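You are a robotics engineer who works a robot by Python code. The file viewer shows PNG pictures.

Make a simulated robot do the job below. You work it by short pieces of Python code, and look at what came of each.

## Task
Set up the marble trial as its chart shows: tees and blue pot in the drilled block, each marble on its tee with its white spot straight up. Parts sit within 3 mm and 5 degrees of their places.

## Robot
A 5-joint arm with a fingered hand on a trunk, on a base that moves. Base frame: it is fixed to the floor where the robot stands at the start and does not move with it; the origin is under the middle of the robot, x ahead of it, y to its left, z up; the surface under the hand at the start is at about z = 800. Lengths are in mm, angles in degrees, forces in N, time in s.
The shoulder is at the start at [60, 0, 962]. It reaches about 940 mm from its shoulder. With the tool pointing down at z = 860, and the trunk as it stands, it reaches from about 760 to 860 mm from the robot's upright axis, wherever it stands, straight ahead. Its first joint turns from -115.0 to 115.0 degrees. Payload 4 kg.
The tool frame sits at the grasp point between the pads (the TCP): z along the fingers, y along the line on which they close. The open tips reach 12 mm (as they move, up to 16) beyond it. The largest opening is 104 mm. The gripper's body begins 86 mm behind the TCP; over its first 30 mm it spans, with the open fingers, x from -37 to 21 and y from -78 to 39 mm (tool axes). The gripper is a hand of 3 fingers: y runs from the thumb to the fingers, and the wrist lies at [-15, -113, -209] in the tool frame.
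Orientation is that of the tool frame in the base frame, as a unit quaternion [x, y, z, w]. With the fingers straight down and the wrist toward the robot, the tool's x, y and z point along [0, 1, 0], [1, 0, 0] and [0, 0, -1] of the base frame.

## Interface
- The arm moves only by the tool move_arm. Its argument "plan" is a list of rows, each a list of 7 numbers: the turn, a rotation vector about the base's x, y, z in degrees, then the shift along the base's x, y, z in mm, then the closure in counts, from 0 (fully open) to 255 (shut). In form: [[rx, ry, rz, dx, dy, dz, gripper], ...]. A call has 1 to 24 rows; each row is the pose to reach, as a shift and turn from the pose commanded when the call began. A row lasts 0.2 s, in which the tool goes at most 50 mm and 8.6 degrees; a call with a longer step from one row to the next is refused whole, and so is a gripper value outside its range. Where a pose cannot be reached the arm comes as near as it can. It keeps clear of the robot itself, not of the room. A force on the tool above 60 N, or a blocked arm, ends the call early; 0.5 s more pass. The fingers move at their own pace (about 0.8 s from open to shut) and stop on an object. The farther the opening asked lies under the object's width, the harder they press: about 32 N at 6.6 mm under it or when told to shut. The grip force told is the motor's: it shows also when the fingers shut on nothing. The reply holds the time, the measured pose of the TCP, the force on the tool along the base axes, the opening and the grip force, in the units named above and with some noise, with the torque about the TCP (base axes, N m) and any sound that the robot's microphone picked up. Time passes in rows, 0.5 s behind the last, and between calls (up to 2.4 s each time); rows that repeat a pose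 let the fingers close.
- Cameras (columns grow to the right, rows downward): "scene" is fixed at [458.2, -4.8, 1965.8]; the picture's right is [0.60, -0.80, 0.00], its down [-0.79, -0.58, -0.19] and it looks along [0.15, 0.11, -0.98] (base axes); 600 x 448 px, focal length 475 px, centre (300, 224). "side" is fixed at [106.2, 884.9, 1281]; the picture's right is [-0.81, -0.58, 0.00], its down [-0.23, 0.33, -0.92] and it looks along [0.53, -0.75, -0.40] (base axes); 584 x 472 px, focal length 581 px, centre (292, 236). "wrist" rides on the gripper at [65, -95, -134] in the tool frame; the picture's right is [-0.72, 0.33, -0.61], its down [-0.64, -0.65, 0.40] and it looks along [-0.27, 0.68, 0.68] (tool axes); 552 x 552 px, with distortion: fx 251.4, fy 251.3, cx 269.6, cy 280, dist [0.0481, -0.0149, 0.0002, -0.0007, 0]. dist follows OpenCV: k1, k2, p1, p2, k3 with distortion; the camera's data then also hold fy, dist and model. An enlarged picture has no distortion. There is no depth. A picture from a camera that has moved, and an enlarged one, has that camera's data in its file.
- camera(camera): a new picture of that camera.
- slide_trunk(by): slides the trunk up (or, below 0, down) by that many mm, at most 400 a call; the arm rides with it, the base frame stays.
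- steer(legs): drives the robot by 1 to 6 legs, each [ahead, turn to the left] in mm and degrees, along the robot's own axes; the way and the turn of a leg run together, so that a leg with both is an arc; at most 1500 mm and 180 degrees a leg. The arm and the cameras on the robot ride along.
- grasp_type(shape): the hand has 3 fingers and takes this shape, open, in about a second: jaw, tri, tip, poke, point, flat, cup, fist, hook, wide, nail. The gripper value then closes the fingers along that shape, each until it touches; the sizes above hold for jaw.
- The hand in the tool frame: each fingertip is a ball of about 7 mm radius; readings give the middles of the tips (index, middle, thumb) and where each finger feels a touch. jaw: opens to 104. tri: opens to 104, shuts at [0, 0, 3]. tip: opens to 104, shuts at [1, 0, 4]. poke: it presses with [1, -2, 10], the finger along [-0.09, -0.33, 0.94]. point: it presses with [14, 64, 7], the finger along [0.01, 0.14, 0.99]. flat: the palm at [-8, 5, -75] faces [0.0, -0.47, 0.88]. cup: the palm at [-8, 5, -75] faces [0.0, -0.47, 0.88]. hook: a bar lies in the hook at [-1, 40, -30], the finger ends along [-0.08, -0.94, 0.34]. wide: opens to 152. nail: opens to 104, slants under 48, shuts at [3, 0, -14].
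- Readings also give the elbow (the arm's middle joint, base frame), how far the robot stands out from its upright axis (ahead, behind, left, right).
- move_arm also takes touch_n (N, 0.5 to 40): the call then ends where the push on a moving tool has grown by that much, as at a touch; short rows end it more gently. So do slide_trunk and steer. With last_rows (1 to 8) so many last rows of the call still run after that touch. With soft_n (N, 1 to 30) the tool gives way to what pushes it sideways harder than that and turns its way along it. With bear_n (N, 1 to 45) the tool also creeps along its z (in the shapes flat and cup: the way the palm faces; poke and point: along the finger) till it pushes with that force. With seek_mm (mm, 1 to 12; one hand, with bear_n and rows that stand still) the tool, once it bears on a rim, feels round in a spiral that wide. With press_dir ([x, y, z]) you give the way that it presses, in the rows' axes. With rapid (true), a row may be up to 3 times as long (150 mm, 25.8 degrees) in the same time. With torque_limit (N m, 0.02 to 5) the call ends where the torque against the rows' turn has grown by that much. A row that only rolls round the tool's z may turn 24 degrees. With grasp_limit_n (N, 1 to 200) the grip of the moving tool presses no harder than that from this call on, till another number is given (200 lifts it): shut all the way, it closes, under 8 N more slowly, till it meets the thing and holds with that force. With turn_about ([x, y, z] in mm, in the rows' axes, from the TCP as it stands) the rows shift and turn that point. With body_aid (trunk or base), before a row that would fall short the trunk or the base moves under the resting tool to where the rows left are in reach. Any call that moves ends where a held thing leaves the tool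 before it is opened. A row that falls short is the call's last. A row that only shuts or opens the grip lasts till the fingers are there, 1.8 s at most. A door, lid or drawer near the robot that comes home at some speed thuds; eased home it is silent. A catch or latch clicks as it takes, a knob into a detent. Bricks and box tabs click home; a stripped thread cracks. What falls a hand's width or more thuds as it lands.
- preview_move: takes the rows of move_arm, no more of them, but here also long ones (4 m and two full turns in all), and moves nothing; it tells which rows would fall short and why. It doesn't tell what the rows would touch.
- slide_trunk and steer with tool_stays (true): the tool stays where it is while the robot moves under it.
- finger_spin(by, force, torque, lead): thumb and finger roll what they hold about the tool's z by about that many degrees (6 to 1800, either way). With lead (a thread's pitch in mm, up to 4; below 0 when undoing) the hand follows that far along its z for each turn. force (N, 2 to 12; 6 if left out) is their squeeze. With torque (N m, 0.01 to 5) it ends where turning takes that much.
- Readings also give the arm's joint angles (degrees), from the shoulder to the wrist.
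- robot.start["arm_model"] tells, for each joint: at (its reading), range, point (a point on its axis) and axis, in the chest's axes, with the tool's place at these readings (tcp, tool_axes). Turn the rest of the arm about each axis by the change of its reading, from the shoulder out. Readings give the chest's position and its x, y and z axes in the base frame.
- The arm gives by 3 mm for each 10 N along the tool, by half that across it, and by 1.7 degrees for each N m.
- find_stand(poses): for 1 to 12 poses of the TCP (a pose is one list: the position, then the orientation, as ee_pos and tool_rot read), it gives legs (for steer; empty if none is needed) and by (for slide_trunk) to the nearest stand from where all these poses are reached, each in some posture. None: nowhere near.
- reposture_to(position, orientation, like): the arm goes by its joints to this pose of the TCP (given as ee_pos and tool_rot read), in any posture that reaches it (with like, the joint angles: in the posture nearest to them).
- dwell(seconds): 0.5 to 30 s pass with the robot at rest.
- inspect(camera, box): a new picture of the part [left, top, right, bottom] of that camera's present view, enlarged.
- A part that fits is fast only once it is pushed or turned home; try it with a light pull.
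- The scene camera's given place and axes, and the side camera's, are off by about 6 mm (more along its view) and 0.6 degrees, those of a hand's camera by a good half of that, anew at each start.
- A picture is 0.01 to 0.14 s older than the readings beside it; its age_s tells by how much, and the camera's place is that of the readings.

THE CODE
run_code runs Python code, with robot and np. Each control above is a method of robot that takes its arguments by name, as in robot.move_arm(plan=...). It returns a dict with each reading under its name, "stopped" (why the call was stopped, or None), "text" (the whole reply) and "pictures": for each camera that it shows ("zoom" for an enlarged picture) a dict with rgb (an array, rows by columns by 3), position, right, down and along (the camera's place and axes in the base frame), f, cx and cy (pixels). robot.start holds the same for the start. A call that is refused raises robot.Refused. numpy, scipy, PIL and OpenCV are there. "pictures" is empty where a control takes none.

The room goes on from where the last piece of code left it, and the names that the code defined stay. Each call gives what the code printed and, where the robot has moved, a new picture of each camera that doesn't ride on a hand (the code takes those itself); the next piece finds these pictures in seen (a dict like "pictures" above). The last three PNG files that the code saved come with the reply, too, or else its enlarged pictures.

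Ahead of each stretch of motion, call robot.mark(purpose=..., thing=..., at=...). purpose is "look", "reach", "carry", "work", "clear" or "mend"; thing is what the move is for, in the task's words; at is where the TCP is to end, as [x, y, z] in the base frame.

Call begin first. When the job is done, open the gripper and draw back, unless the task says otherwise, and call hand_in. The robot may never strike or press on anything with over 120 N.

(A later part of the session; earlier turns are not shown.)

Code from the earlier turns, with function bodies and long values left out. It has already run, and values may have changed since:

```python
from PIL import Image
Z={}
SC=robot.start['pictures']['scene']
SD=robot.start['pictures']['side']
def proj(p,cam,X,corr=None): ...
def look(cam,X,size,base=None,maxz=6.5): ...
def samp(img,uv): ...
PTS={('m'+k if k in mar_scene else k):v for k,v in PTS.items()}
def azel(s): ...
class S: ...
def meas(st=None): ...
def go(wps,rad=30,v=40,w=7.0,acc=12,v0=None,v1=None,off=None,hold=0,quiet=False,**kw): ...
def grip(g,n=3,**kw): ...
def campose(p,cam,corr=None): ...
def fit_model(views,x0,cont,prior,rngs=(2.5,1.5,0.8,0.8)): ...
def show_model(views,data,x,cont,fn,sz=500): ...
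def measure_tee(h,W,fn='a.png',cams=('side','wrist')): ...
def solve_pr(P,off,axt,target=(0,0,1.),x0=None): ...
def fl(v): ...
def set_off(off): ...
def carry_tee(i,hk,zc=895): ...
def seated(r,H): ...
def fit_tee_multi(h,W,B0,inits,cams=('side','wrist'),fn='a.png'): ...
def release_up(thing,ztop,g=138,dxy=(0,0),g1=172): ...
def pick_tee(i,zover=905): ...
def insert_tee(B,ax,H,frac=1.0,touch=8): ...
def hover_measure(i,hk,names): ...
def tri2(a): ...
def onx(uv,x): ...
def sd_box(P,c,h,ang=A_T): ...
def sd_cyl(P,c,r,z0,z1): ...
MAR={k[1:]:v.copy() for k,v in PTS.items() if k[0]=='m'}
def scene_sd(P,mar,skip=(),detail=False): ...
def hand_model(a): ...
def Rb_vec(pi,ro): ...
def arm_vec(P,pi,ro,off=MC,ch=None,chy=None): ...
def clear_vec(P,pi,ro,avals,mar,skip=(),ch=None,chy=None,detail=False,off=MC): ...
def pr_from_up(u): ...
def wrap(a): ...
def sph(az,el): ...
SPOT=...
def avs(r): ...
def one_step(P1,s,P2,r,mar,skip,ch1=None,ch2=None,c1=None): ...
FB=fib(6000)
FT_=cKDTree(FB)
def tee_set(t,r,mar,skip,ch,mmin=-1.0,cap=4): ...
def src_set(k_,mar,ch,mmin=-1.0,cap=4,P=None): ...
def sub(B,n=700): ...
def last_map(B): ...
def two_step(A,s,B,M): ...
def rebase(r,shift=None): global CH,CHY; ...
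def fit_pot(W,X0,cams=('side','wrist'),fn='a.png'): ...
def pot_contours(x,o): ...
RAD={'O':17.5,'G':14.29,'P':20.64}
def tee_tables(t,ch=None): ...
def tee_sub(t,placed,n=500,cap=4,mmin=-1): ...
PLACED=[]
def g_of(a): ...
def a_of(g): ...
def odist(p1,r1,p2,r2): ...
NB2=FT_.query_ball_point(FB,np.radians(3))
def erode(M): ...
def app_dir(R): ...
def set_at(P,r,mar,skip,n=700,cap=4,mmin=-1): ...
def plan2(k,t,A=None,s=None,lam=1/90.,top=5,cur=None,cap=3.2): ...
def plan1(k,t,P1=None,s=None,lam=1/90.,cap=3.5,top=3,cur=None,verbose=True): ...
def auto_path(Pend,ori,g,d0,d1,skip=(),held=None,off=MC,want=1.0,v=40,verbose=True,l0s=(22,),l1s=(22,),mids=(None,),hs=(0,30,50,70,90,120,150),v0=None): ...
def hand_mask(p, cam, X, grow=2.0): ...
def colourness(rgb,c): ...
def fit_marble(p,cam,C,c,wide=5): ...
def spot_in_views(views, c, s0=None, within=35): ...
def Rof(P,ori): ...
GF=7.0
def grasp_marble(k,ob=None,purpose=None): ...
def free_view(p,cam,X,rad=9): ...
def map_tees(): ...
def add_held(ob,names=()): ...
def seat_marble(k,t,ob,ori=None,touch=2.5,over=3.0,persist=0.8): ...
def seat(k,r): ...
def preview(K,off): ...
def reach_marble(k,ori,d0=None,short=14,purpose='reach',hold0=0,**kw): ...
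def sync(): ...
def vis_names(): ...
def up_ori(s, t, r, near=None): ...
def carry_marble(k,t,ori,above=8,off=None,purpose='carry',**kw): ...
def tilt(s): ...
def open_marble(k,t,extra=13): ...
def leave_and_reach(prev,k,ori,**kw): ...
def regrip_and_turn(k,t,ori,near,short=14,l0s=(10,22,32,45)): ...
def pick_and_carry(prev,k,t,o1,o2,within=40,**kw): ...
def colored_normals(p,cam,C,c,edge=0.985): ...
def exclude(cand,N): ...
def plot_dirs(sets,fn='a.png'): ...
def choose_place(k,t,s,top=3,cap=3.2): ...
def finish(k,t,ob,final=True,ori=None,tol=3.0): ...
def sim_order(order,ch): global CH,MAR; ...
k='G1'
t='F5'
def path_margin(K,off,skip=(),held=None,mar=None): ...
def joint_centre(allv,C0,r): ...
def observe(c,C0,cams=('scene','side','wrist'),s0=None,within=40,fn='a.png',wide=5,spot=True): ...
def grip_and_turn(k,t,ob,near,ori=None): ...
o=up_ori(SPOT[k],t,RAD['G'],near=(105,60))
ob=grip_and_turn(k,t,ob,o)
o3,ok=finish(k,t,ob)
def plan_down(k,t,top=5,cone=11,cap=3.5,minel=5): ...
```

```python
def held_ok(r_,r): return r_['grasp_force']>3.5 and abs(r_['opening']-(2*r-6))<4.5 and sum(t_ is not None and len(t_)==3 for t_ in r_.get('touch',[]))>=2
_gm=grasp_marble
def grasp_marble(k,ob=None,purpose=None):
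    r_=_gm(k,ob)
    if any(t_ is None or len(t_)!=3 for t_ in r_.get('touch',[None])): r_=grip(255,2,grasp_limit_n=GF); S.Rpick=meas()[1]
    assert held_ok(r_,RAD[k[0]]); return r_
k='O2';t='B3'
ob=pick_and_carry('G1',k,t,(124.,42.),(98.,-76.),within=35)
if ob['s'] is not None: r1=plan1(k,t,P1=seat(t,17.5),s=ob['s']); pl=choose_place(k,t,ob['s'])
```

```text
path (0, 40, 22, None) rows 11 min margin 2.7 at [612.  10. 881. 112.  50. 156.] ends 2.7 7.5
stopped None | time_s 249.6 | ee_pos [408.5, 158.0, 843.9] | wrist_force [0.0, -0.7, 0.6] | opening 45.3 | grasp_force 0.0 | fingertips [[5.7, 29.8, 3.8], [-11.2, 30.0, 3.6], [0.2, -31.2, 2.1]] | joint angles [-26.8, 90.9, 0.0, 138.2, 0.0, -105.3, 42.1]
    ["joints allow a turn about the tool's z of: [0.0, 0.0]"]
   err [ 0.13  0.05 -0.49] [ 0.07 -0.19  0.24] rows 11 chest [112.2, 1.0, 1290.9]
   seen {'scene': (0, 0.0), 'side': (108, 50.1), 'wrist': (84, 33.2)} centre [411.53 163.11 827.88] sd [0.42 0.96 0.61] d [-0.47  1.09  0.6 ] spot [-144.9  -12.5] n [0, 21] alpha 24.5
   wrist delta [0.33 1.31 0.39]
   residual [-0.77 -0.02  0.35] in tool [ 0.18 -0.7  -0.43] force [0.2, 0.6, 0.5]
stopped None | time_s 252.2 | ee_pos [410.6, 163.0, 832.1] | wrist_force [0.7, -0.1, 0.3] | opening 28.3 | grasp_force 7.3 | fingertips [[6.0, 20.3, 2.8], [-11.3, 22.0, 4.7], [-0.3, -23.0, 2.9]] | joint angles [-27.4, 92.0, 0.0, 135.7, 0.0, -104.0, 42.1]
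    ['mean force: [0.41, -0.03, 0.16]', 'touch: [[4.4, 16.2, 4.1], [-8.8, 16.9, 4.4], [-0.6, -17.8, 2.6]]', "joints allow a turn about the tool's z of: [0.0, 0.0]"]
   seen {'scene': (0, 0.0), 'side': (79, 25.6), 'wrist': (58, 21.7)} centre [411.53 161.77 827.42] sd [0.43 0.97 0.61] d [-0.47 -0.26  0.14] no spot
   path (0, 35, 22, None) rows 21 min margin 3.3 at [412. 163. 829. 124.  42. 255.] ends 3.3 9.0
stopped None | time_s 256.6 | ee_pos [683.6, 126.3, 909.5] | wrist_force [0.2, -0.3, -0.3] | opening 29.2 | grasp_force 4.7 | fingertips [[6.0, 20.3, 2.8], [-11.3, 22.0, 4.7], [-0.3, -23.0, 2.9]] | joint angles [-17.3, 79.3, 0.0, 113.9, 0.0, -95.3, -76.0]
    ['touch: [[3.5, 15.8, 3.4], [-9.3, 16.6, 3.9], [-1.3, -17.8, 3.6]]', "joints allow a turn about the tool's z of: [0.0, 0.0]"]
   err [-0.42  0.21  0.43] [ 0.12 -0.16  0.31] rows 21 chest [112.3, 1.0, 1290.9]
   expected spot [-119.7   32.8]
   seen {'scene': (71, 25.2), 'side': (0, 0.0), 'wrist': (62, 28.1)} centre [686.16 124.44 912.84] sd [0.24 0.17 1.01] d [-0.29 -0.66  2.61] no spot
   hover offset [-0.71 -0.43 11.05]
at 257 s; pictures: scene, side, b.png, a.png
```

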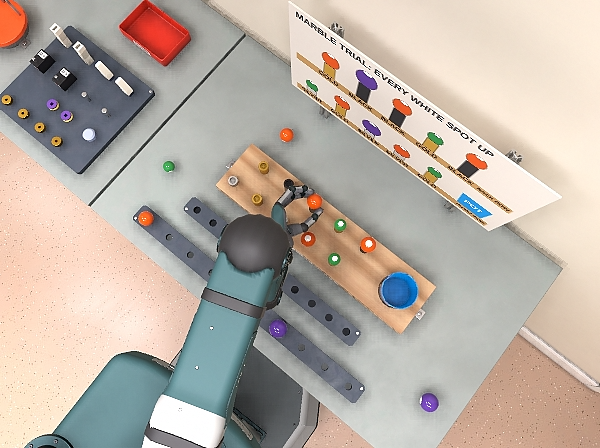

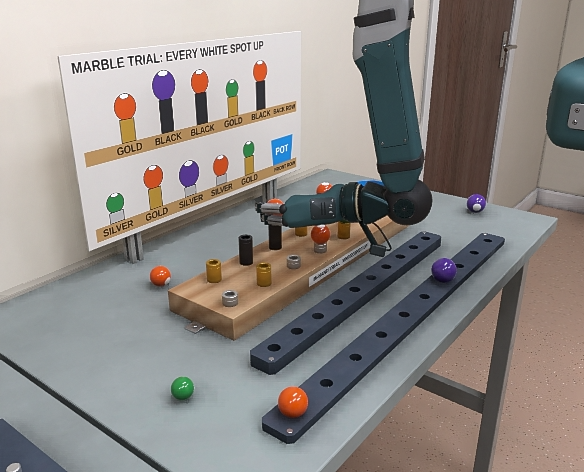

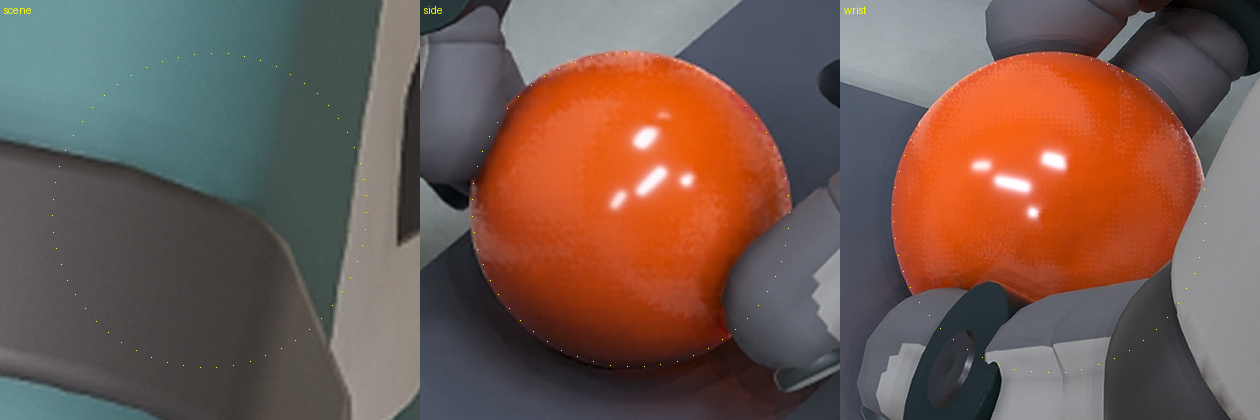

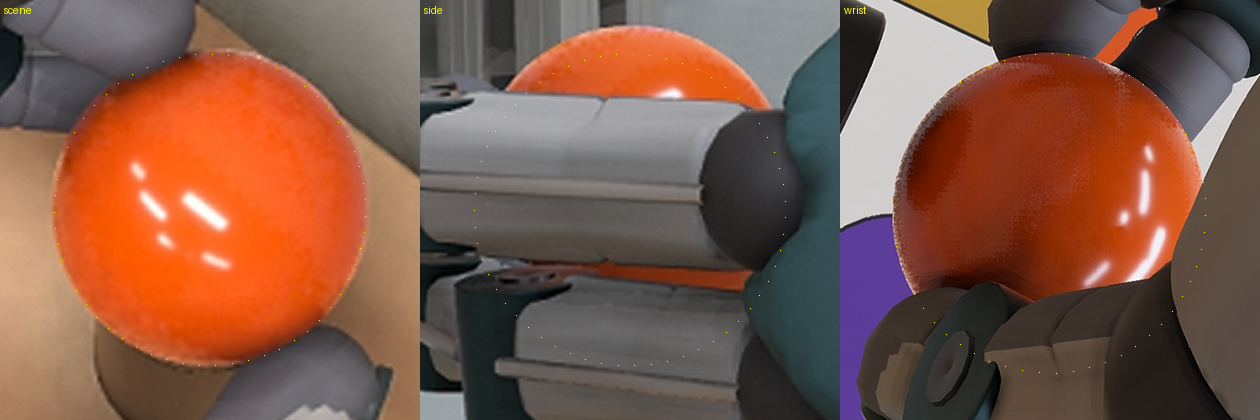

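```python
def cand_init(k,lim=(110,106)):
    c=FB.copy();C0=PTS['m'+k]
    for o,l in zip((campose(SC,'scene')[0],campose(SD,'side')[0]),lim):
        v=(o-C0)/np.linalg.norm(o-C0); c=c[c@v<np.cos(np.radians(l))]
    return c
c0=cand_init(k); Rn=meas()[1]@S.Rpick.T; cand=c0@Rn.T; print(len(cand))
for p,cam,C in ob['views']: cand=exclude(cand,colored_normals(p,cam,C,'O',0.99))
p=look('side',ob['X'],57,maxz=9); cand=exclude(cand,colored_normals(p,'side',ob['X'],'O',0.95))
c0=cand@Rn; print(len(cand)); plot_dirs([c0,cand])
```

```text
990
43
at 257 s; pictures: a.png
```

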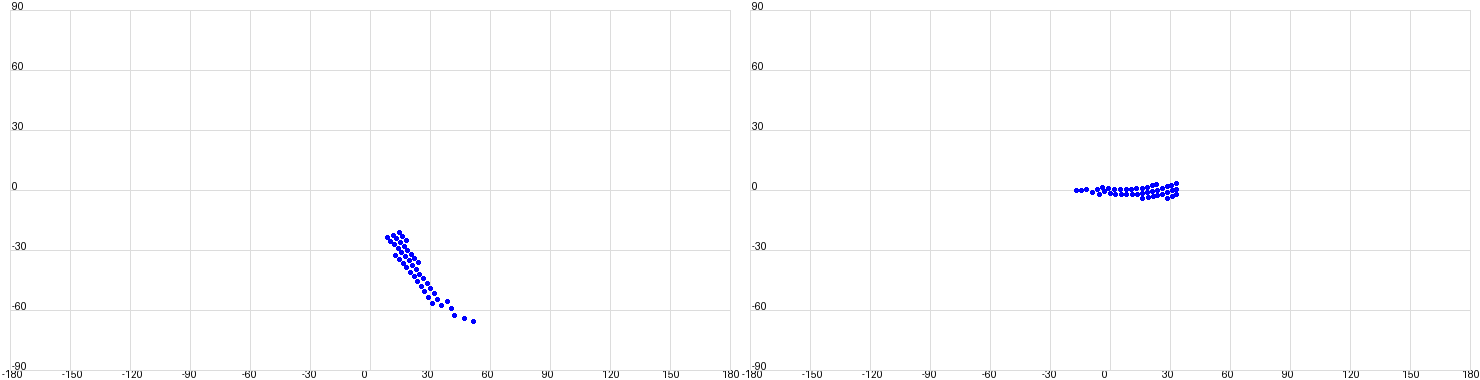

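```python
c0=cand_init(k,(104,99)); cand=c0@Rn.T
for p,cam,C in ob['views']: cand=exclude(cand,colored_normals(p,cam,C,'O',0.975))
c0=cand@Rn; k_=c0[:,2]<-0.72; print(len(cand),k_.sum(),azel(c0[k_].mean(0)),azel(cand[k_].mean(0))); plot_dirs([c0,cand])
p=look('scene',ob['X'],42,maxz=14);Image.fromarray(p['rgb']).resize((1200,896),Image.BICUBIC).save('b.png')
r=17.5;B=set_at(seat(t,r),r,MAR,(k,),1200,4);M=last_map(B);M=np.array([M[n].max() for n in NB2])
st=cand[k_]@meas()[1]
mm=np.array([M[FT_.query(st@R.T)[1]] for R in B['R']]); e=odist(B['pi'],B['ro'],S.pitch,S.roll)
sc=np.minimum(np.percentile(mm,25,axis=1),B['m'])
for i in np.argsort(-(sc-e/100))[:8]: print(B['pi'][i],B['ro'][i],round(B['m'][i],1),np.percentile(mm[i],[10,25,50]),azel((st@B['R'][i].T).mean(0)),round(e[i]))
plot_dirs([FB[M>0],FB[M>2.0]],'c.png')
```

```text
159 68 [ 43.  -57.8] [-10.   -1.5]
218.0 126.0 2.8 [2.45 2.7  3.82] [147. -47.] 235
215.0 129.0 2.7 [1.71 2.45 3.3 ] [143.7 -50.2] 236
212.0 132.0 2.7 [0.97 2.45 2.7 ] [139.8 -53.2] 237
218.0 129.0 3.3 [2.07 2.45 3.55] [146.3 -48.2] 238
215.0 132.0 3.2 [1.46 2.45 3.3 ] [142.9 -51.4] 239
218.0 132.0 3.9 [1.86 2.45 3.3 ] [145.7 -49.5] 240
215.0 135.0 3.7 [1.44 2.45 3.3 ] [142.2 -52.6] 241
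218.0 138.0 4.0 [1.6  2.45 3.19] [144.7 -52. ] 245
at 257 s; pictures: a.png, b.png, c.png
```

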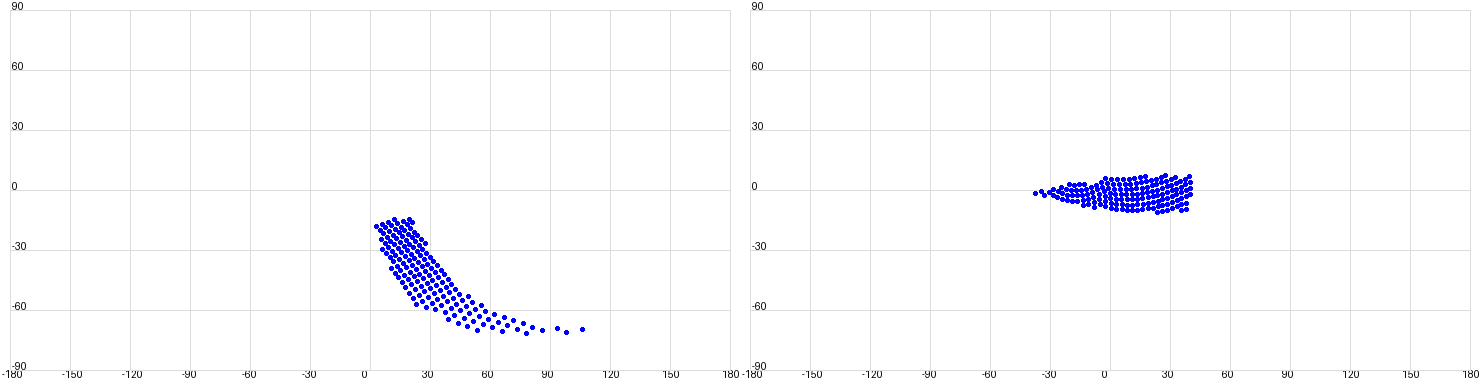

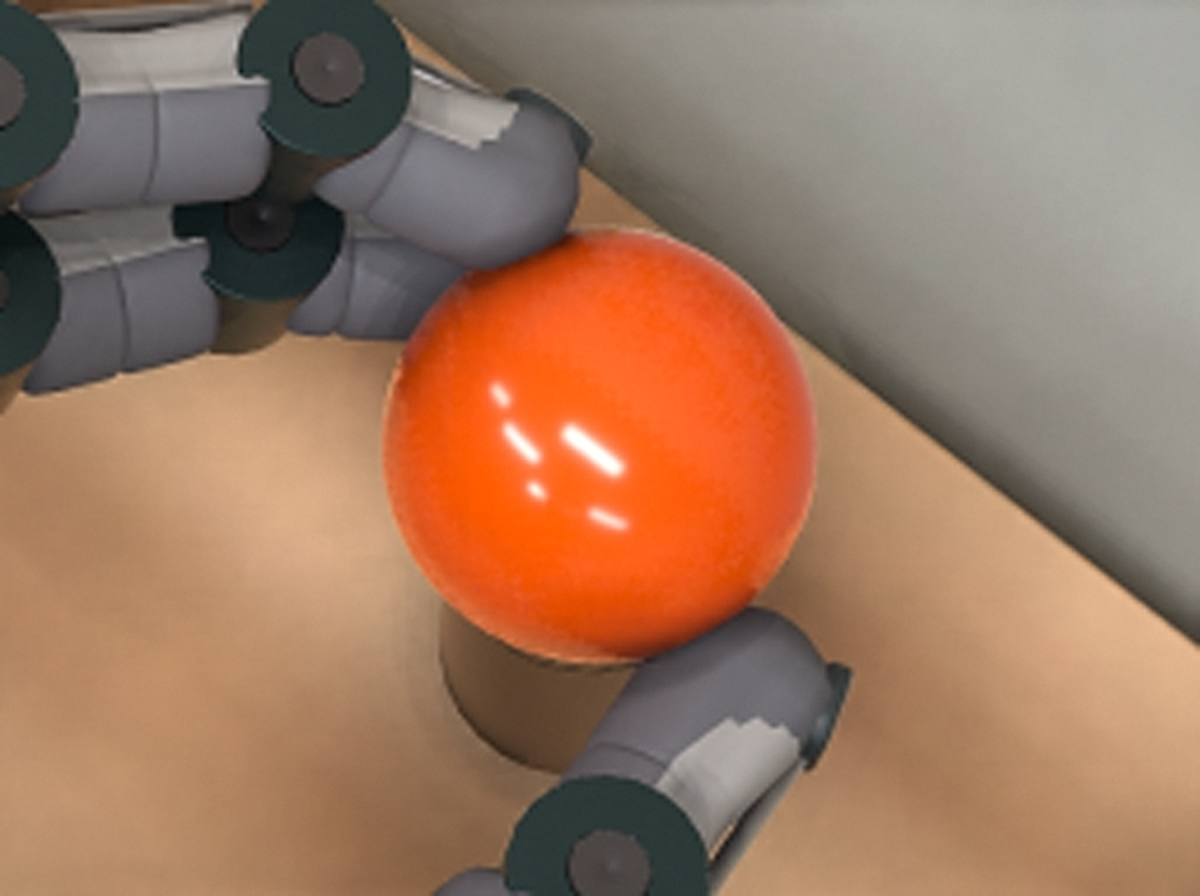

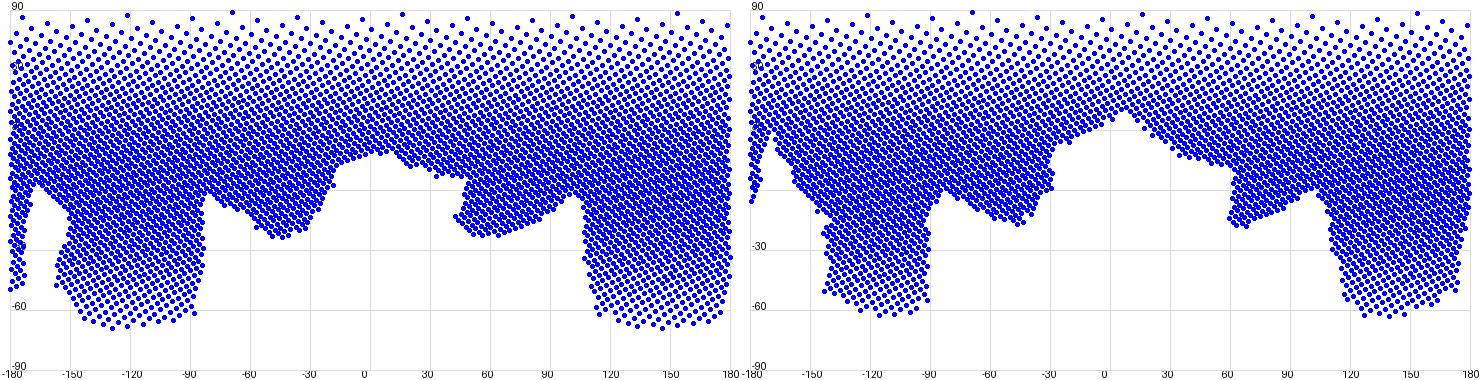

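```python
wts=np.exp(-((np.degrees(np.arcsin(c0[:,2]))+90)/35)**2); sm=(cand*wts[:,None]).sum(0);sm/=np.linalg.norm(sm);print(azel(sm))
ob['s']=sm
_obs=observe
def observe(c,C0,cams=('scene','side','wrist'),s0=None,within=40,fn='a.png',wide=5,spot=True):
    if s0 is None: spot=False
    return _obs(c,C0,cams,s0,within,fn,wide,spot)
o3,ok=finish(k,t,ob,final=False); assert ok
print(azel(SPOT[k])); pl=plan2(k,t,top=4)
```

```text
[-8.8 -1.5]
stopped stopped in row 5: the force on the tool changed by as much as was asked; the commanded pose now lies on the row's line, as far along as the tool got | time_s 258.3 | ee_pos [683.3, 126.5, 898.5] | wrist_force [-0.2, -1.0, 0.4] | opening 27.8 | grasp_force 5.7 | fingertips [[6.6, 19.8, 3.3], [-12.3, 22.5, 4.5], [-0.3, -23.0, 2.9]] | joint angles [-17.3, 81.1, 0.0, 112.1, 0.0, -95.3, -75.9]
    ['touch: [[3.9, 16.7, 4.1], [-10.2, 16.9, 4.4], [-0.7, -17.3, 3.2]]', "joints allow a turn about the tool's z of: [0.0, 0.0]", "stopped in row 5: the force on the tool changed by as much as was asked; the commanded pose now lies on the row's line, as far along as the tool got"]
   err [0. 0. 0.] [0. 0. 0.] rows 5 chest [112.1, 0.9, 1290.9]
   centre by reading - seat [-1.01 -0.24  0.04]
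   seen {'scene': (78, 25.2), 'side': (12, 0.4), 'wrist': (36, 10.2)} centre [686.58 124.7  902.17] sd [0.12 0.12 0.23] d [0.72 0.07 0.33] no spot
   seated offset [-0.28 -0.17  0.38] tilt None
   opening 45.7 force [0.5, -0.3, 0.2]
   seen {'scene': (105, 49.7), 'side': (14, 0.6), 'wrist': (31, 7.5)} centre [686.58 124.69 902.16] sd [0.12 0.1  0.23] d [-0.29 -0.18  0.37] no spot
   released offset [-0.29 -0.18  0.37] tilt None
[-9.1 -1.6]
   [(155.0, -30.0), (98.0, -66.0), (161.0, -12.0), (128.0, 3.0)] m [3.2 3.2 3.2 3.2] mid spot [33.4 56.1] effort 203
   [(161.0, -3.0), (122.0, 18.0), (155.0, -24.0), (98.0, -66.0)] m [3.2 3.2 3.2 3.2] mid spot [-34.5  23.8] effort 203
   [(140.0, -51.0), (98.0, -66.0), (143.0, -54.0), (98.0, -66.0)] m [3.2 3.2 2.6 3.2] mid spot [-1.5 42.1] effort 149
   [(140.0, -51.0), (98.0, -66.0), (152.0, -42.0), (107.0, -54.0)] m [3.2 3.2 2.7 2.8] mid spot [-1.5 42.1] effort 161
at 259 s; pictures: scene, side, b.png, a.png
```

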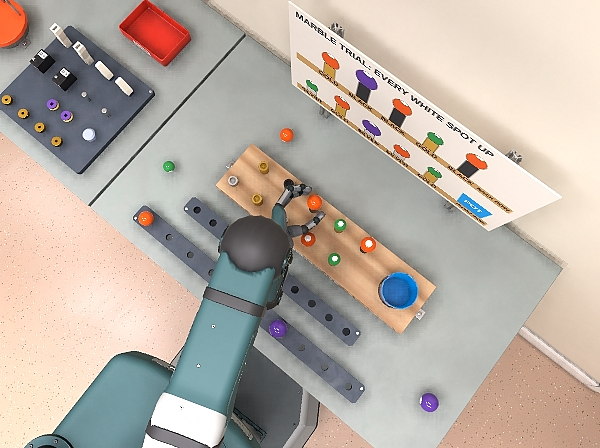

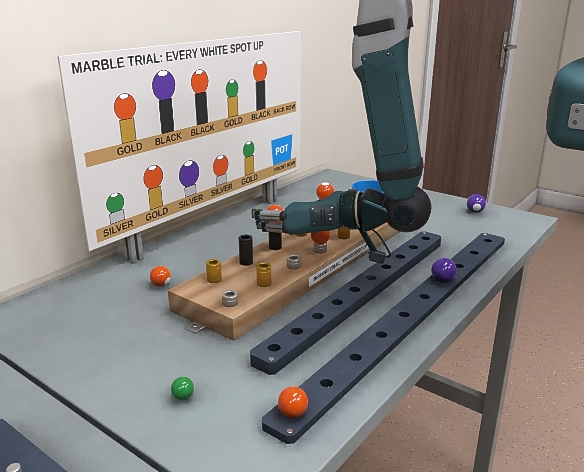

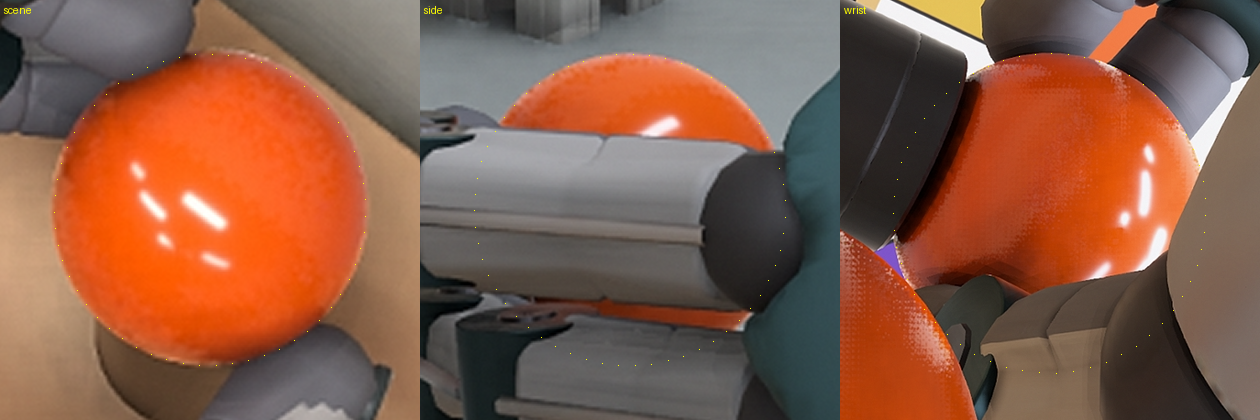

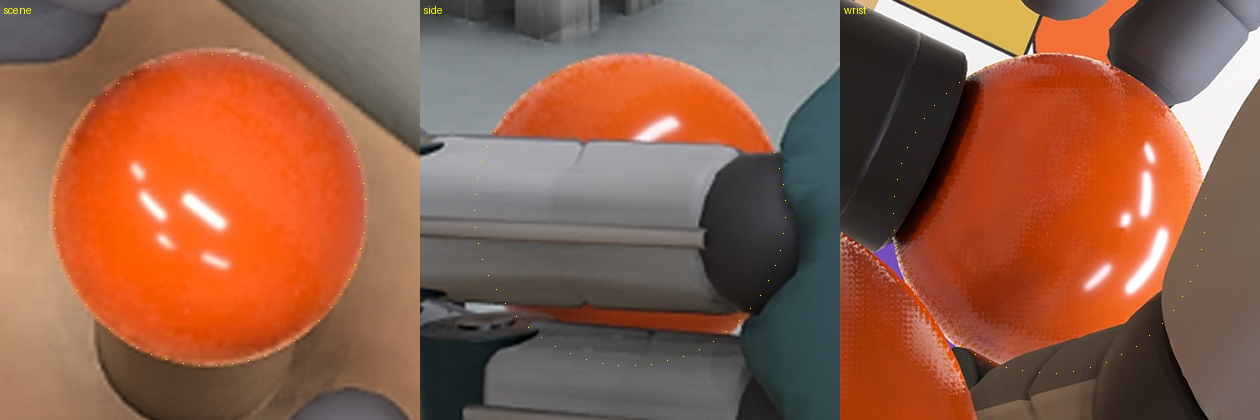

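```python
cs=np.array([sph(28,-10),sph(18,-10),sph(38,-8),sph(0,-6),sph(-20,-2)])
kb=np.where(B['m']>2.8)[0]; kb=np.random.default_rng(0).choice(kb,min(len(kb),450),replace=False); res=[]
for i in kb:
    s2=np.einsum('bij,sj->bsi',B['R'][kb],cs@B['R'][i]); mm=M[FT_.query(s2.reshape(-1,3))[1]].reshape(-1,len(cs))
    e=odist(S.pitch,S.roll,B['pi'][i],B['ro'][i])+odist(B['pi'][i],B['ro'][i],B['pi'][kb],B['ro'][kb])
    sc=np.minimum(mm.min(1),3.3)-e/90+np.degrees(np.arcsin(s2[:,:3,2])).mean(1)/40; j=sc.argmax()
    res.append((sc[j],(float(B['pi'][i]),float(B['ro'][i])),(float(B['pi'][kb[j]]),float(B['ro'][kb[j]])),B['m'][i].round(1),B['m'][kb[j]].round(1),mm[j].round(1),[azel(x).tolist() for x in s2[j,[0,4]]],round(e[j])))
res.sort(key=lambda x:-x[0])
for x in res[:6]: print(*x[1:])
```

```text
(149.0, -45.0) (101.0, -66.0) 2.9 4.0 [4.  4.  4.  3.6 4. ] [[48.4, 28.3], [-9.6, 47.9]] 112
(146.0, -45.0) (101.0, -66.0) 3.5 4.0 [4.  4.  4.  3.3 4. ] [[46.7, 25.8], [-9.1, 45.4]] 107
(149.0, -42.0) (104.0, -63.0) 3.3 4.0 [4.  4.  4.  3.3 3.8] [[47.7, 25.6], [-8.1, 45.2]] 111
(152.0, -36.0) (107.0, -54.0) 3.5 2.8 [4.  4.  4.  3.3 4. ] [[46.3, 26.9], [-10.6, 43.7]] 116
(146.0, -42.0) (101.0, -66.0) 4.0 4.0 [4.  3.9 3.9 3.3 3.8] [[48.7, 24.2], [-5.5, 46.6]] 110
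(155.0, -33.0) (110.0, -51.0) 3.1 3.1 [4.  4.  4.  3.3 3.6] [[47.1, 26.8], [-9.8, 43.5]] 120
at 259 s; pictures: none, as the robot has not moved
```

```python
SPOT[k]=sph(25,-9)
reach_marble(k,(149.,-43.),d0=app_dir(S.R),short=14,l0s=(10,22,32,45),l1s=(4,10,22),mids=(None,12,-12),hs=(0,20,40,60),v0=2)
ob=observe('O',MAR[k],s0=SPOT[k],within=55,fn='c.png',wide=4); dw=ob['F']['wrist']['C']-MAR[k]; print(dw); assert np.linalg.norm(dw)<3.5 and ob['F']['wrist']['n']>25
grasp_marble(k,ob)
carry_marble(k,t,(99.,-66.),purpose='work',l0s=(12,18,26,38),l1s=(4,10,18),mids=(None,12,-12),hs=(0,20,40))
ob=observe('O',S.Cexp,s0=S.sexp,within=70); print('   hover offset',ob['X']-seat(t,17.5))
if ob['s'] is not None: r1=plan1(k,t,P1=seat(t,17.5),s=ob['s']); pl=choose_place(k,t,ob['s'])
```

```text
path (0, 10, 4, None) rows 12 min margin 2.9 at [687. 125. 900.  98. -76. 140.] ends 2.9 7.8
stopped None | time_s 262.2 | ee_pos [685.1, 132.4, 917.8] | wrist_force [-0.1, 1.1, -0.9] | opening 46.5 | grasp_force 0.1 | fingertips [[5.1, 29.8, 3.9], [-10.9, 29.7, 3.9], [-0.2, -32.2, 3.5]] | joint angles [-15.9, 53.5, 0.0, 108.7, 0.0, -13.4, -42.9]
    ["joints allow a turn about the tool's z of: [0.0, 0.0]"]
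   err [ 0.58  1.54 -0.03] [ 0.13 -0.17  0.09] rows 12 chest [112.3, 0.9, 1290.9]
   seen {'scene': (30, 7.3), 'side': (102, 45.2), 'wrist': (98, 40.3)} centre [686.74 124.83 901.89] sd [0.13 0.15 0.13] d [-0.13 -0.04  0.09] no spot
[0.49 0.5  0.39]
   residual [-0.13 -0.55  0.22] in tool [-0.29 -0.53 -0.01] force [0.8, -0.3, -0.1]
stopped None | time_s 264.6 | ee_pos [684.8, 126.8, 905.2] | wrist_force [-0.9, -0.2, 1.1] | opening 28.5 | grasp_force 7.1 | fingertips [[5.7, 22.4, 4.1], [-10.5, 22.2, 4.5], [-0.9, -21.9, 3.0]] | joint angles [-15.4, 55.4, 0.0, 108.0, 0.0, -14.6, -42.9]
    ['mean force: [-0.08, -0.03, -0.14]', 'touch: [[4.6, 17.2, 3.5], [-9.4, 16.8, 3.9], [-0.1, -17.1, 2.6]]', "joints allow a turn about the tool's z of: [0.0, 0.0]"]
   path (0, 12, 4, None) rows 12 min margin 3.2 at [686. 125. 903. 149. -43. 255.] ends 3.2 9.0
stopped None | time_s 267.5 | ee_pos [685.3, 125.0, 910.0] | wrist_force [1.4, 0.2, -0.1] | opening 29.2 | grasp_force 7.0 | fingertips [[6.0, 20.5, 4.3], [-10.5, 22.2, 4.5], [-0.5, -22.4, 3.7]] | joint angles [-16.7, 77.6, 0.0, 114.8, 0.0, -93.2, -66.0]
    ['touch: [[3.6, 16.2, 4.7], [-9.1, 17.1, 4.2], [-1.4, -16.7, 3.0]]', "joints allow a turn about the tool's z of: [0.0, 0.0]"]
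   err [ 1.27 -1.27  0.53] [-0.1   0.18  0.03] rows 12 chest [112.2, 0.9, 1290.9]
   expected spot [48.1 31.1]
   seen {'scene': (59, 18.9), 'side': (0, 0.0), 'wrist': (66, 28.6)} centre [687.65 124.02 910.55] sd [0.25 0.17 1.01] d [-0.48  0.41  0.23] spot [52.4 33.2] n [37, 0] alpha 24.2
   hover offset [ 0.79 -0.86  8.75]
   one step ((143.0, 27.0), (93.6, 61.1), 6.9, 4.0, 163)
   one step ((158.0, 15.0), (105.8, 50.0), 4.1, 4.3, 163)
   one step ((155.0, 18.0), (103.4, 52.7), 4.7, 4.4, 163)
   [(99.0, -66.0), (98.0, -66.0), (161.0, 6.0), (110.0, 42.0)] m [3.2 3.2 3.2 3.2] mid spot [52.9 34.2] effort 159
   [(99.0, -66.0), (98.0, -66.0), (158.0, 12.0), (107.0, 48.0)] m [3.2 3.2 3.2 3.2] mid spot [52.9 34.2] effort 162
   [(99.0, -66.0), (98.0, -66.0), (143.0, 27.0), (95.0, 60.0)] m [3.2 3.2 3.2 3.2] mid spot [52.9 34.2] effort 162
at 268 s; pictures: scene, side, c.png, a.png
```

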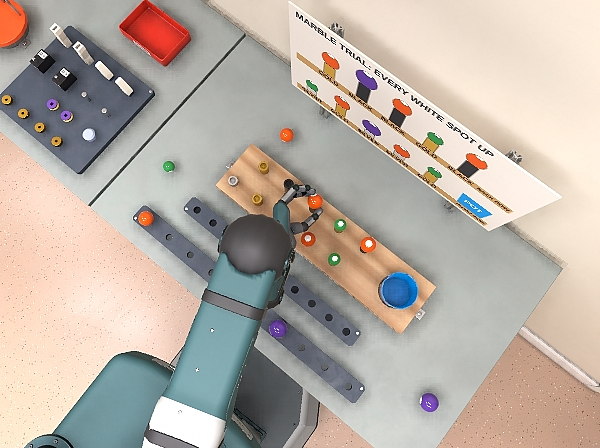

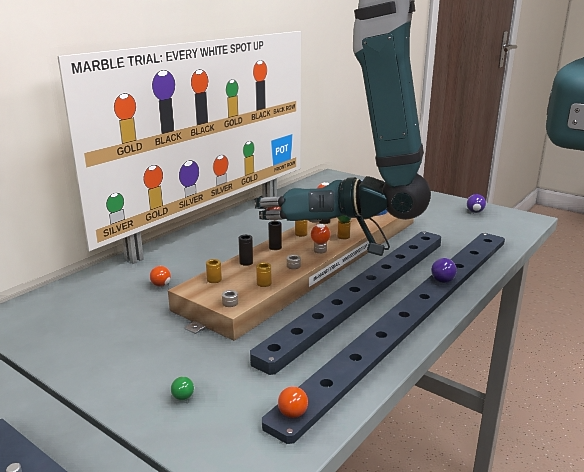

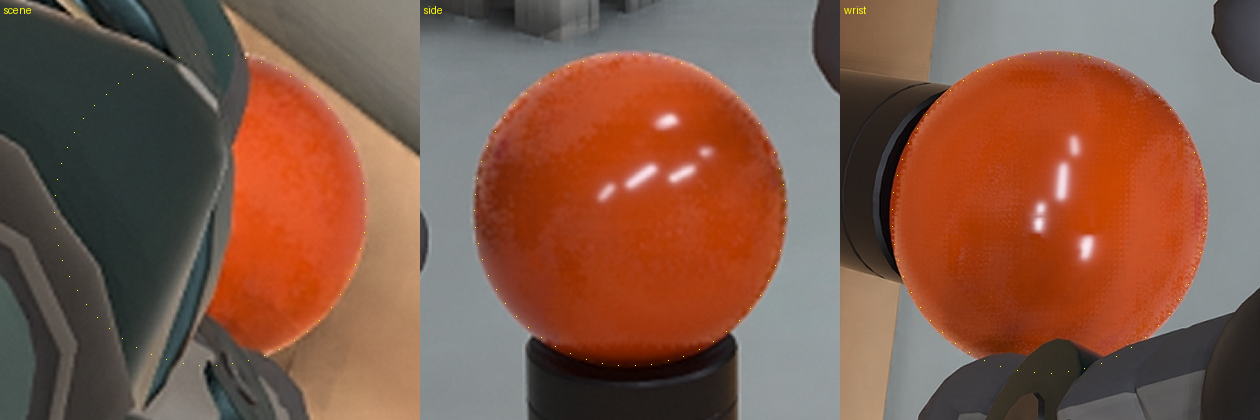

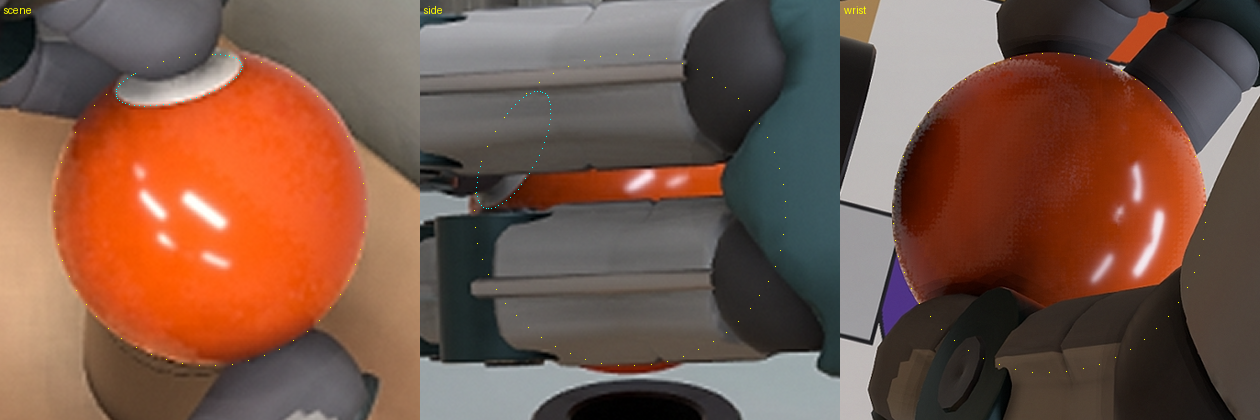

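```python
def regrip_and_turn(k,t,ori,near,short=14,l0s=(10,22,32,45)):
    c=k[0]
    reach_marble(k,ori,d0=app_dir(S.R),short=short,l0s=l0s,l1s=(4,10,22),mids=(None,12,-12),hs=(0,20,40,60),v0=2)
    ob=observe(c,MAR[k],s0=SPOT[k],within=20,fn='b.png',wide=4); dw=ob['F']['wrist']['C']-MAR[k]; print('   wrist delta',dw)
    assert np.linalg.norm(dw)<3.5 and ob['F']['wrist']['n']>22
    if ob['ns']>25 and ob['s']@SPOT[k]>np.cos(np.radians(10)): SPOT[k]=ob['s']
    return grip_and_turn(k,t,ob,near)
def grip_and_turn(k,t,ob,near):
    c=k[0];r=RAD[c]; grasp_marble(k,ob)
    ob=observe(c,MAR[k],s0=SPOT[k],within=20,fn='b.png',wide=4)
    if ob['ns']>25 and ob['s']@SPOT[k]>np.cos(np.radians(10)): print('   turned by',np.degrees(np.arccos(ob['s']@SPOT[k])).round(1)); SPOT[k]=ob['s']
    o=up_ori(SPOT[k],t,r,near=near); m=clear_vec(seat(t,r),*o,avs(r),MAR,(k,),detail=True); print('   final',np.round(o,1),m[0],m[3])
    assert m[0][0]>-0.5
    carry_marble(k,t,o,purpose='work',l0s=(12,18,26,38),l1s=(4,10,18),mids=(None,12,-12),hs=(0,20,40))
    ob=observe(c,S.Cexp,s0=S.sexp,within=25); print('   hover offset',ob['X']-seat(t,r),'tilt',tilt(ob['s'])); return ob
o3,ok=finish(k,t,ob,final=False); assert ok
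r1=plan1(k,t,cap=4.3)
ob=regrip_and_turn(k,t,r1[1],r1[2])
```

```text
stopped stopped in row 4: the force on the tool changed by as much as was asked; the commanded pose now lies on the row's line, as far along as the tool got | time_s 269.0 | ee_pos [684.5, 127.3, 900.4] | wrist_force [0.0, 0.4, 0.7] | opening 29.3 | grasp_force 7.0 | fingertips [[6.0, 20.5, 4.3], [-10.5, 22.2, 4.5], [-0.9, -22.8, 2.4]] | joint angles [-16.8, 79.0, 0.0, 113.5, 0.0, -93.4, -65.9]
    ['touch: [[3.2, 16.3, 3.5], [-9.8, 16.6, 4.1], [-1.0, -16.8, 2.2]]', "joints allow a turn about the tool's z of: [0.0, 0.0]", "stopped in row 4: the force on the tool changed by as much as was asked; the commanded pose now lies on the row's line, as far along as the tool got"]
   err [0. 0. 0.] [0. 0. 0.] rows 4 chest [112.0, 0.9, 1290.9]
   centre by reading - seat [-0.01  1.45 -0.85]
   seen {'scene': (70, 21.3), 'side': (0, 0.0), 'wrist': (44, 15.8)} centre [687.32 125.19 902.31] sd [0.24 0.17 1.01] d [ 0.47 -1.12  1.36] spot [53.2 33.1] n [36, 0] alpha 24.2
   seated offset [0.46 0.32 0.51] tilt 56.9
   opening 44.5 force [0.1, 0.1, 0.3]
   seen {'scene': (94, 39.2), 'side': (0, 0.0), 'wrist': (54, 17.0)} centre [686.7  124.72 902.25] sd [0.24 0.16 1.01] d [-0.17 -0.15  0.45] spot [56.3 34.1] n [37, 0] alpha 24.2
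   released offset [-0.17 -0.15  0.45] tilt 55.9
   one step ((152.0, 18.0), (102.9, 55.2), 5.6, 4.8, 161)
   one step ((149.0, 21.0), (100.5, 57.9), 6.1, 4.9, 161)
   one step ((146.0, 24.0), (98.2, 60.8), 6.5, 5.1, 162)
   path (0, 10, 4, None) rows 18 min margin 3.7 at [687. 126. 902.  99. -66. 140.] ends 3.8 8.3
stopped None | time_s 274.1 | ee_pos [689.3, 125.8, 919.1] | wrist_force [-0.3, 0.3, 1.1] | opening 45.1 | grasp_force 0.0 | fingertips [[5.6, 30.8, 4.4], [-10.7, 30.6, 4.0], [0.1, -32.0, 2.6]] | joint angles [-10.9, 53.5, 0.0, 107.4, 0.0, -8.8, 17.8]
    ["joints allow a turn about the tool's z of: [0.0, 0.0]"]
   err [-0.19  0.66 -0.23] [-0.07 -0.12  0.23] rows 18 chest [112.2, 0.9, 1290.9]
   seen {'scene': (0, 0.0), 'side': (82, 38.6), 'wrist': (64, 20.2)} centre [686.46 125.6  902.21] sd [0.79 1.03 0.52] d [-0.41  0.73  0.41] spot [55.8 36.4] n [42, 44] alpha 24.2
   wrist delta [ 0.27  1.05 -0.2 ]
   residual [-0.37  0.52  1.62] in tool [ 0.71 -0.67 -1.44] force [0.4, -0.5, 0.2]
stopped None | time_s 276.7 | ee_pos [686.5, 127.6, 906.7] | wrist_force [-0.4, -0.2, -0.4] | opening 28.8 | grasp_force 7.2 | fingertips [[5.4, 22.3, 3.4], [-11.0, 22.7, 4.7], [-0.5, -22.2, 2.7]] | joint angles [-11.2, 55.4, 0.0, 106.8, 0.0, -10.4, 18.0]
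    ['mean force: [0.16, 0.03, 0.04]', 'touch: [[4.4, 18.1, 4.2], [-8.0, 18.0, 4.5], [-1.2, -16.2, 2.8]]', "joints allow a turn about the tool's z of: [0.0, 0.0]"]
   seen {'scene': (0, 0.0), 'side': (61, 22.4), 'wrist': (52, 13.2)} centre [687.34 124.42 901.53] sd [0.82 1.06 0.54] d [ 0.48 -0.45 -0.27] spot [55.7 36.7] n [42, 43] alpha 24.1
   turned by 0.3
   final [104.9  53.4] [4.91] [('joint', array([25.71]))]
   path (0, 12, 4, None) rows 12 min margin 5.6 at [687. 126. 903. 152.  18. 255.] ends 5.6 9.0
stopped None | time_s 280.2 | ee_pos [684.7, 124.1, 913.1] | wrist_force [-0.7, -0.1, -0.7] | opening 28.8 | grasp_force 7.3 | fingertips [[5.4, 22.3, 3.4], [-11.0, 22.7, 4.7], [-0.5, -22.2, 2.7]] | joint angles [-9.6, 75.9, 0.0, 116.1, 0.0, -86.8, 53.5]
    ['touch: [[4.4, 17.9, 3.7], [-8.9, 18.5, 4.2], [-1.0, -16.5, 2.8]]', "joints allow a turn about the tool's z of: [0.0, 0.0]"]
   err [-0.67 -0.06  0.59] [0.08 0.23 0.1 ] rows 12 chest [112.3, 0.9, 1290.9]
   expected spot [-17.8  89.8]
   seen {'scene': (78, 24.8), 'side': (66, 21.5), 'wrist': (53, 14.4)} centre [686.98 124.08 909.76] sd [0.11 0.1  0.13] d [ 0.79 -0.74 -0.62] spot [73.  88.8] n [68, 37, 44] alpha 24.4
   hover offset [ 0.11 -0.79  7.96] tilt 1.2
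at 280 s; pictures: scene, side, b.png, a.png
```

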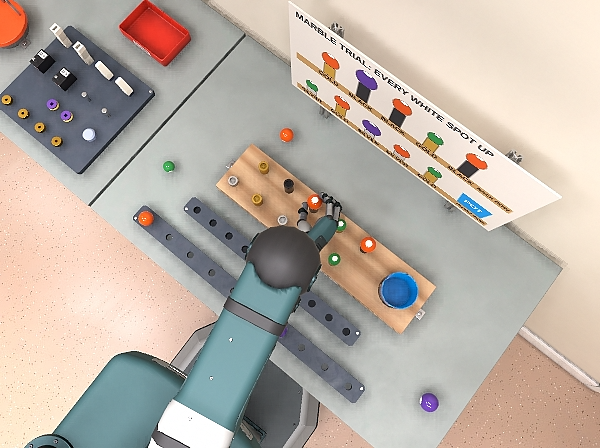

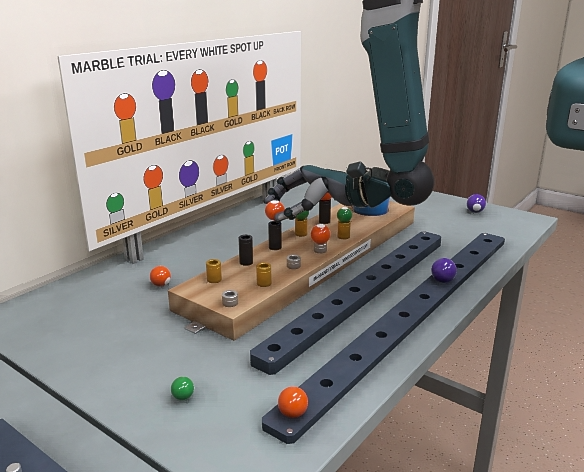

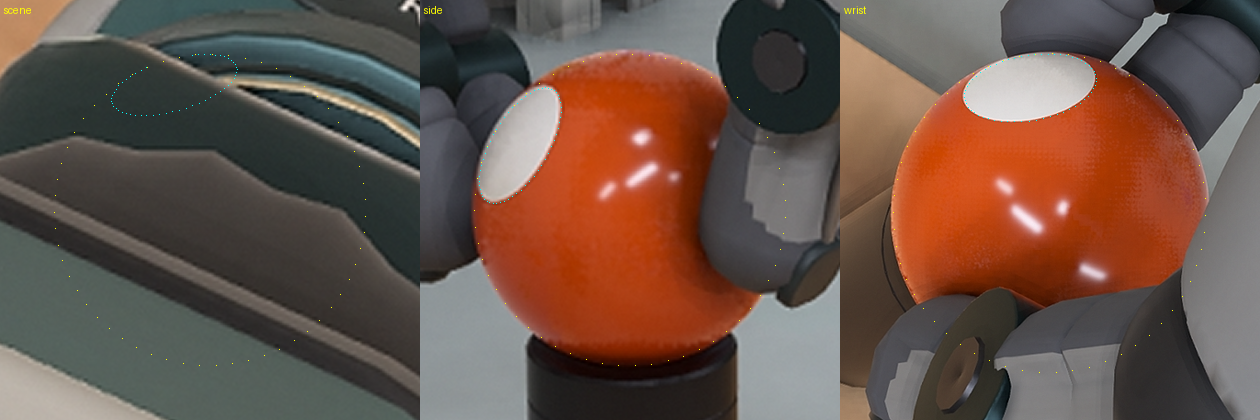

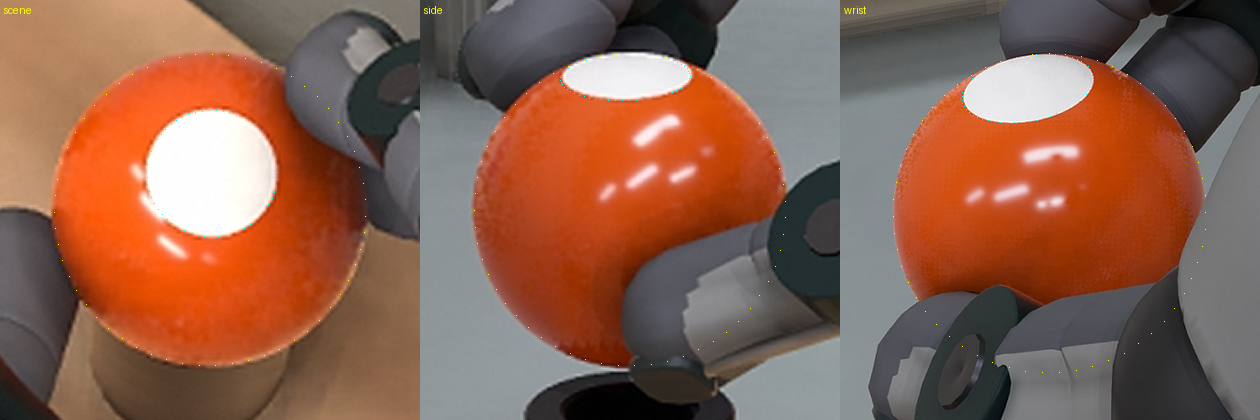

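```python
o3,ok=finish(k,t,ob); assert ok; PLACED.append(t)
def rim_plot(p,cam,C,c):
    # unrolled rim: rows = radius 0.9..1.06, columns = angle in the picture
    r=RAD[c];o,R=campose(p,cam);N=(C-o)/np.linalg.norm(C-o);e1=R[0]-N*(R[0]@N);e1/=np.linalg.norm(e1);e2=np.cross(N,e1)
    th=np.radians(np.arange(0,360,0.25));rr=np.linspace(.85,1.07,90)*r
    P=C+(np.cos(th)[None,:,None]*e1+np.sin(th)[None,:,None]*e2)*rr[:,None,None]
    return samp(p['rgb'].astype(float),proj(p,cam,P.reshape(-1,3)).reshape(90,-1,2)).astype(np.uint8)
rows=[]
for k_ in ('P1','O1'):
    for cam,z_ in (('scene','ms_'),('side','md_')):
        p=Z[z_+k_]; f=fit_marble(p,cam,PTS['m'+k_],k_[0]) if False else None
        rows.append(rim_plot(p,cam,PTS['m'+k_],k_[0]))
for cam,z_ in (('scene','ms_'),('side','md_')): rows.append(rim_plot(Z[z_+'O2'],cam,PTS['mO2'],'O'))
Image.fromarray(np.concatenate(rows)).save('c.png')
W=robot.camera(camera='wrist')['pictures']['wrist']
for k_ in('P1','O1'): print(k_,proj(W,'wrist',MAR[k_]),(campose(W,'wrist')[1]@(MAR[k_]-campose(W,'wrist')[0])))
```

```text
trim to [104.4  54.6] margin [5.04]
stopped stopped in row 4: the force on the tool changed by as much as was asked; the commanded pose now lies on the row's line, as far along as the tool got | time_s 281.6 | ee_pos [686.3, 125.3, 906.7] | wrist_force [-0.1, 0.1, 0.5] | opening 28.8 | grasp_force 6.8 | fingertips [[5.4, 22.3, 3.4], [-11.0, 22.7, 4.7], [-0.5, -22.2, 2.7]] | joint angles [-9.6, 77.8, 0.0, 114.4, 0.0, -87.7, 54.4]
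    ['touch: [[3.2, 18.4, 3.9], [-8.9, 18.2, 4.3], [0.5, -15.5, 3.0]]', "joints allow a turn about the tool's z of: [0.0, 0.0]", "stopped in row 4: the force on the tool changed by as much as was asked; the commanded pose now lies on the row's line, as far along as the tool got"]
   err [0. 0. 0.] [0. 0. 0.] rows 4 chest [112.1, 0.9, 1290.9]
   centre by reading - seat [1.74 0.44 1.59]
   seen {'scene': (77, 26.2), 'side': (70, 22.9), 'wrist': (54, 14.5)} centre [687.59 124.65 902.11] sd [0.1  0.1  0.13] d [-1.02 -0.66 -1.27] spot [27.7 89.7] n [69, 37, 43] alpha 24.3
   seated offset [ 0.72 -0.22  0.32] tilt 0.3
   opening 45.1 force [0.7, -0.4, 0.2]
   seen {'scene': (100, 44.8), 'side': (76, 23.8), 'wrist': (68, 18.9)} centre [687.08 124.88 901.88] sd [0.09 0.09 0.13] d [0.22 0.01 0.08] spot [144.4  89.5] n [69, 38, 44] alpha 24.4
   released offset [0.22 0.01 0.08] tilt 0.5
P1 [[22778.16 26217.05]] [157.01 180.92 -37.65]
O1 [[-8223.33  8956.45]] [-254.35  260.06  -69.03]
at 283 s; pictures: scene, side, b.png, a.png, c.png
```

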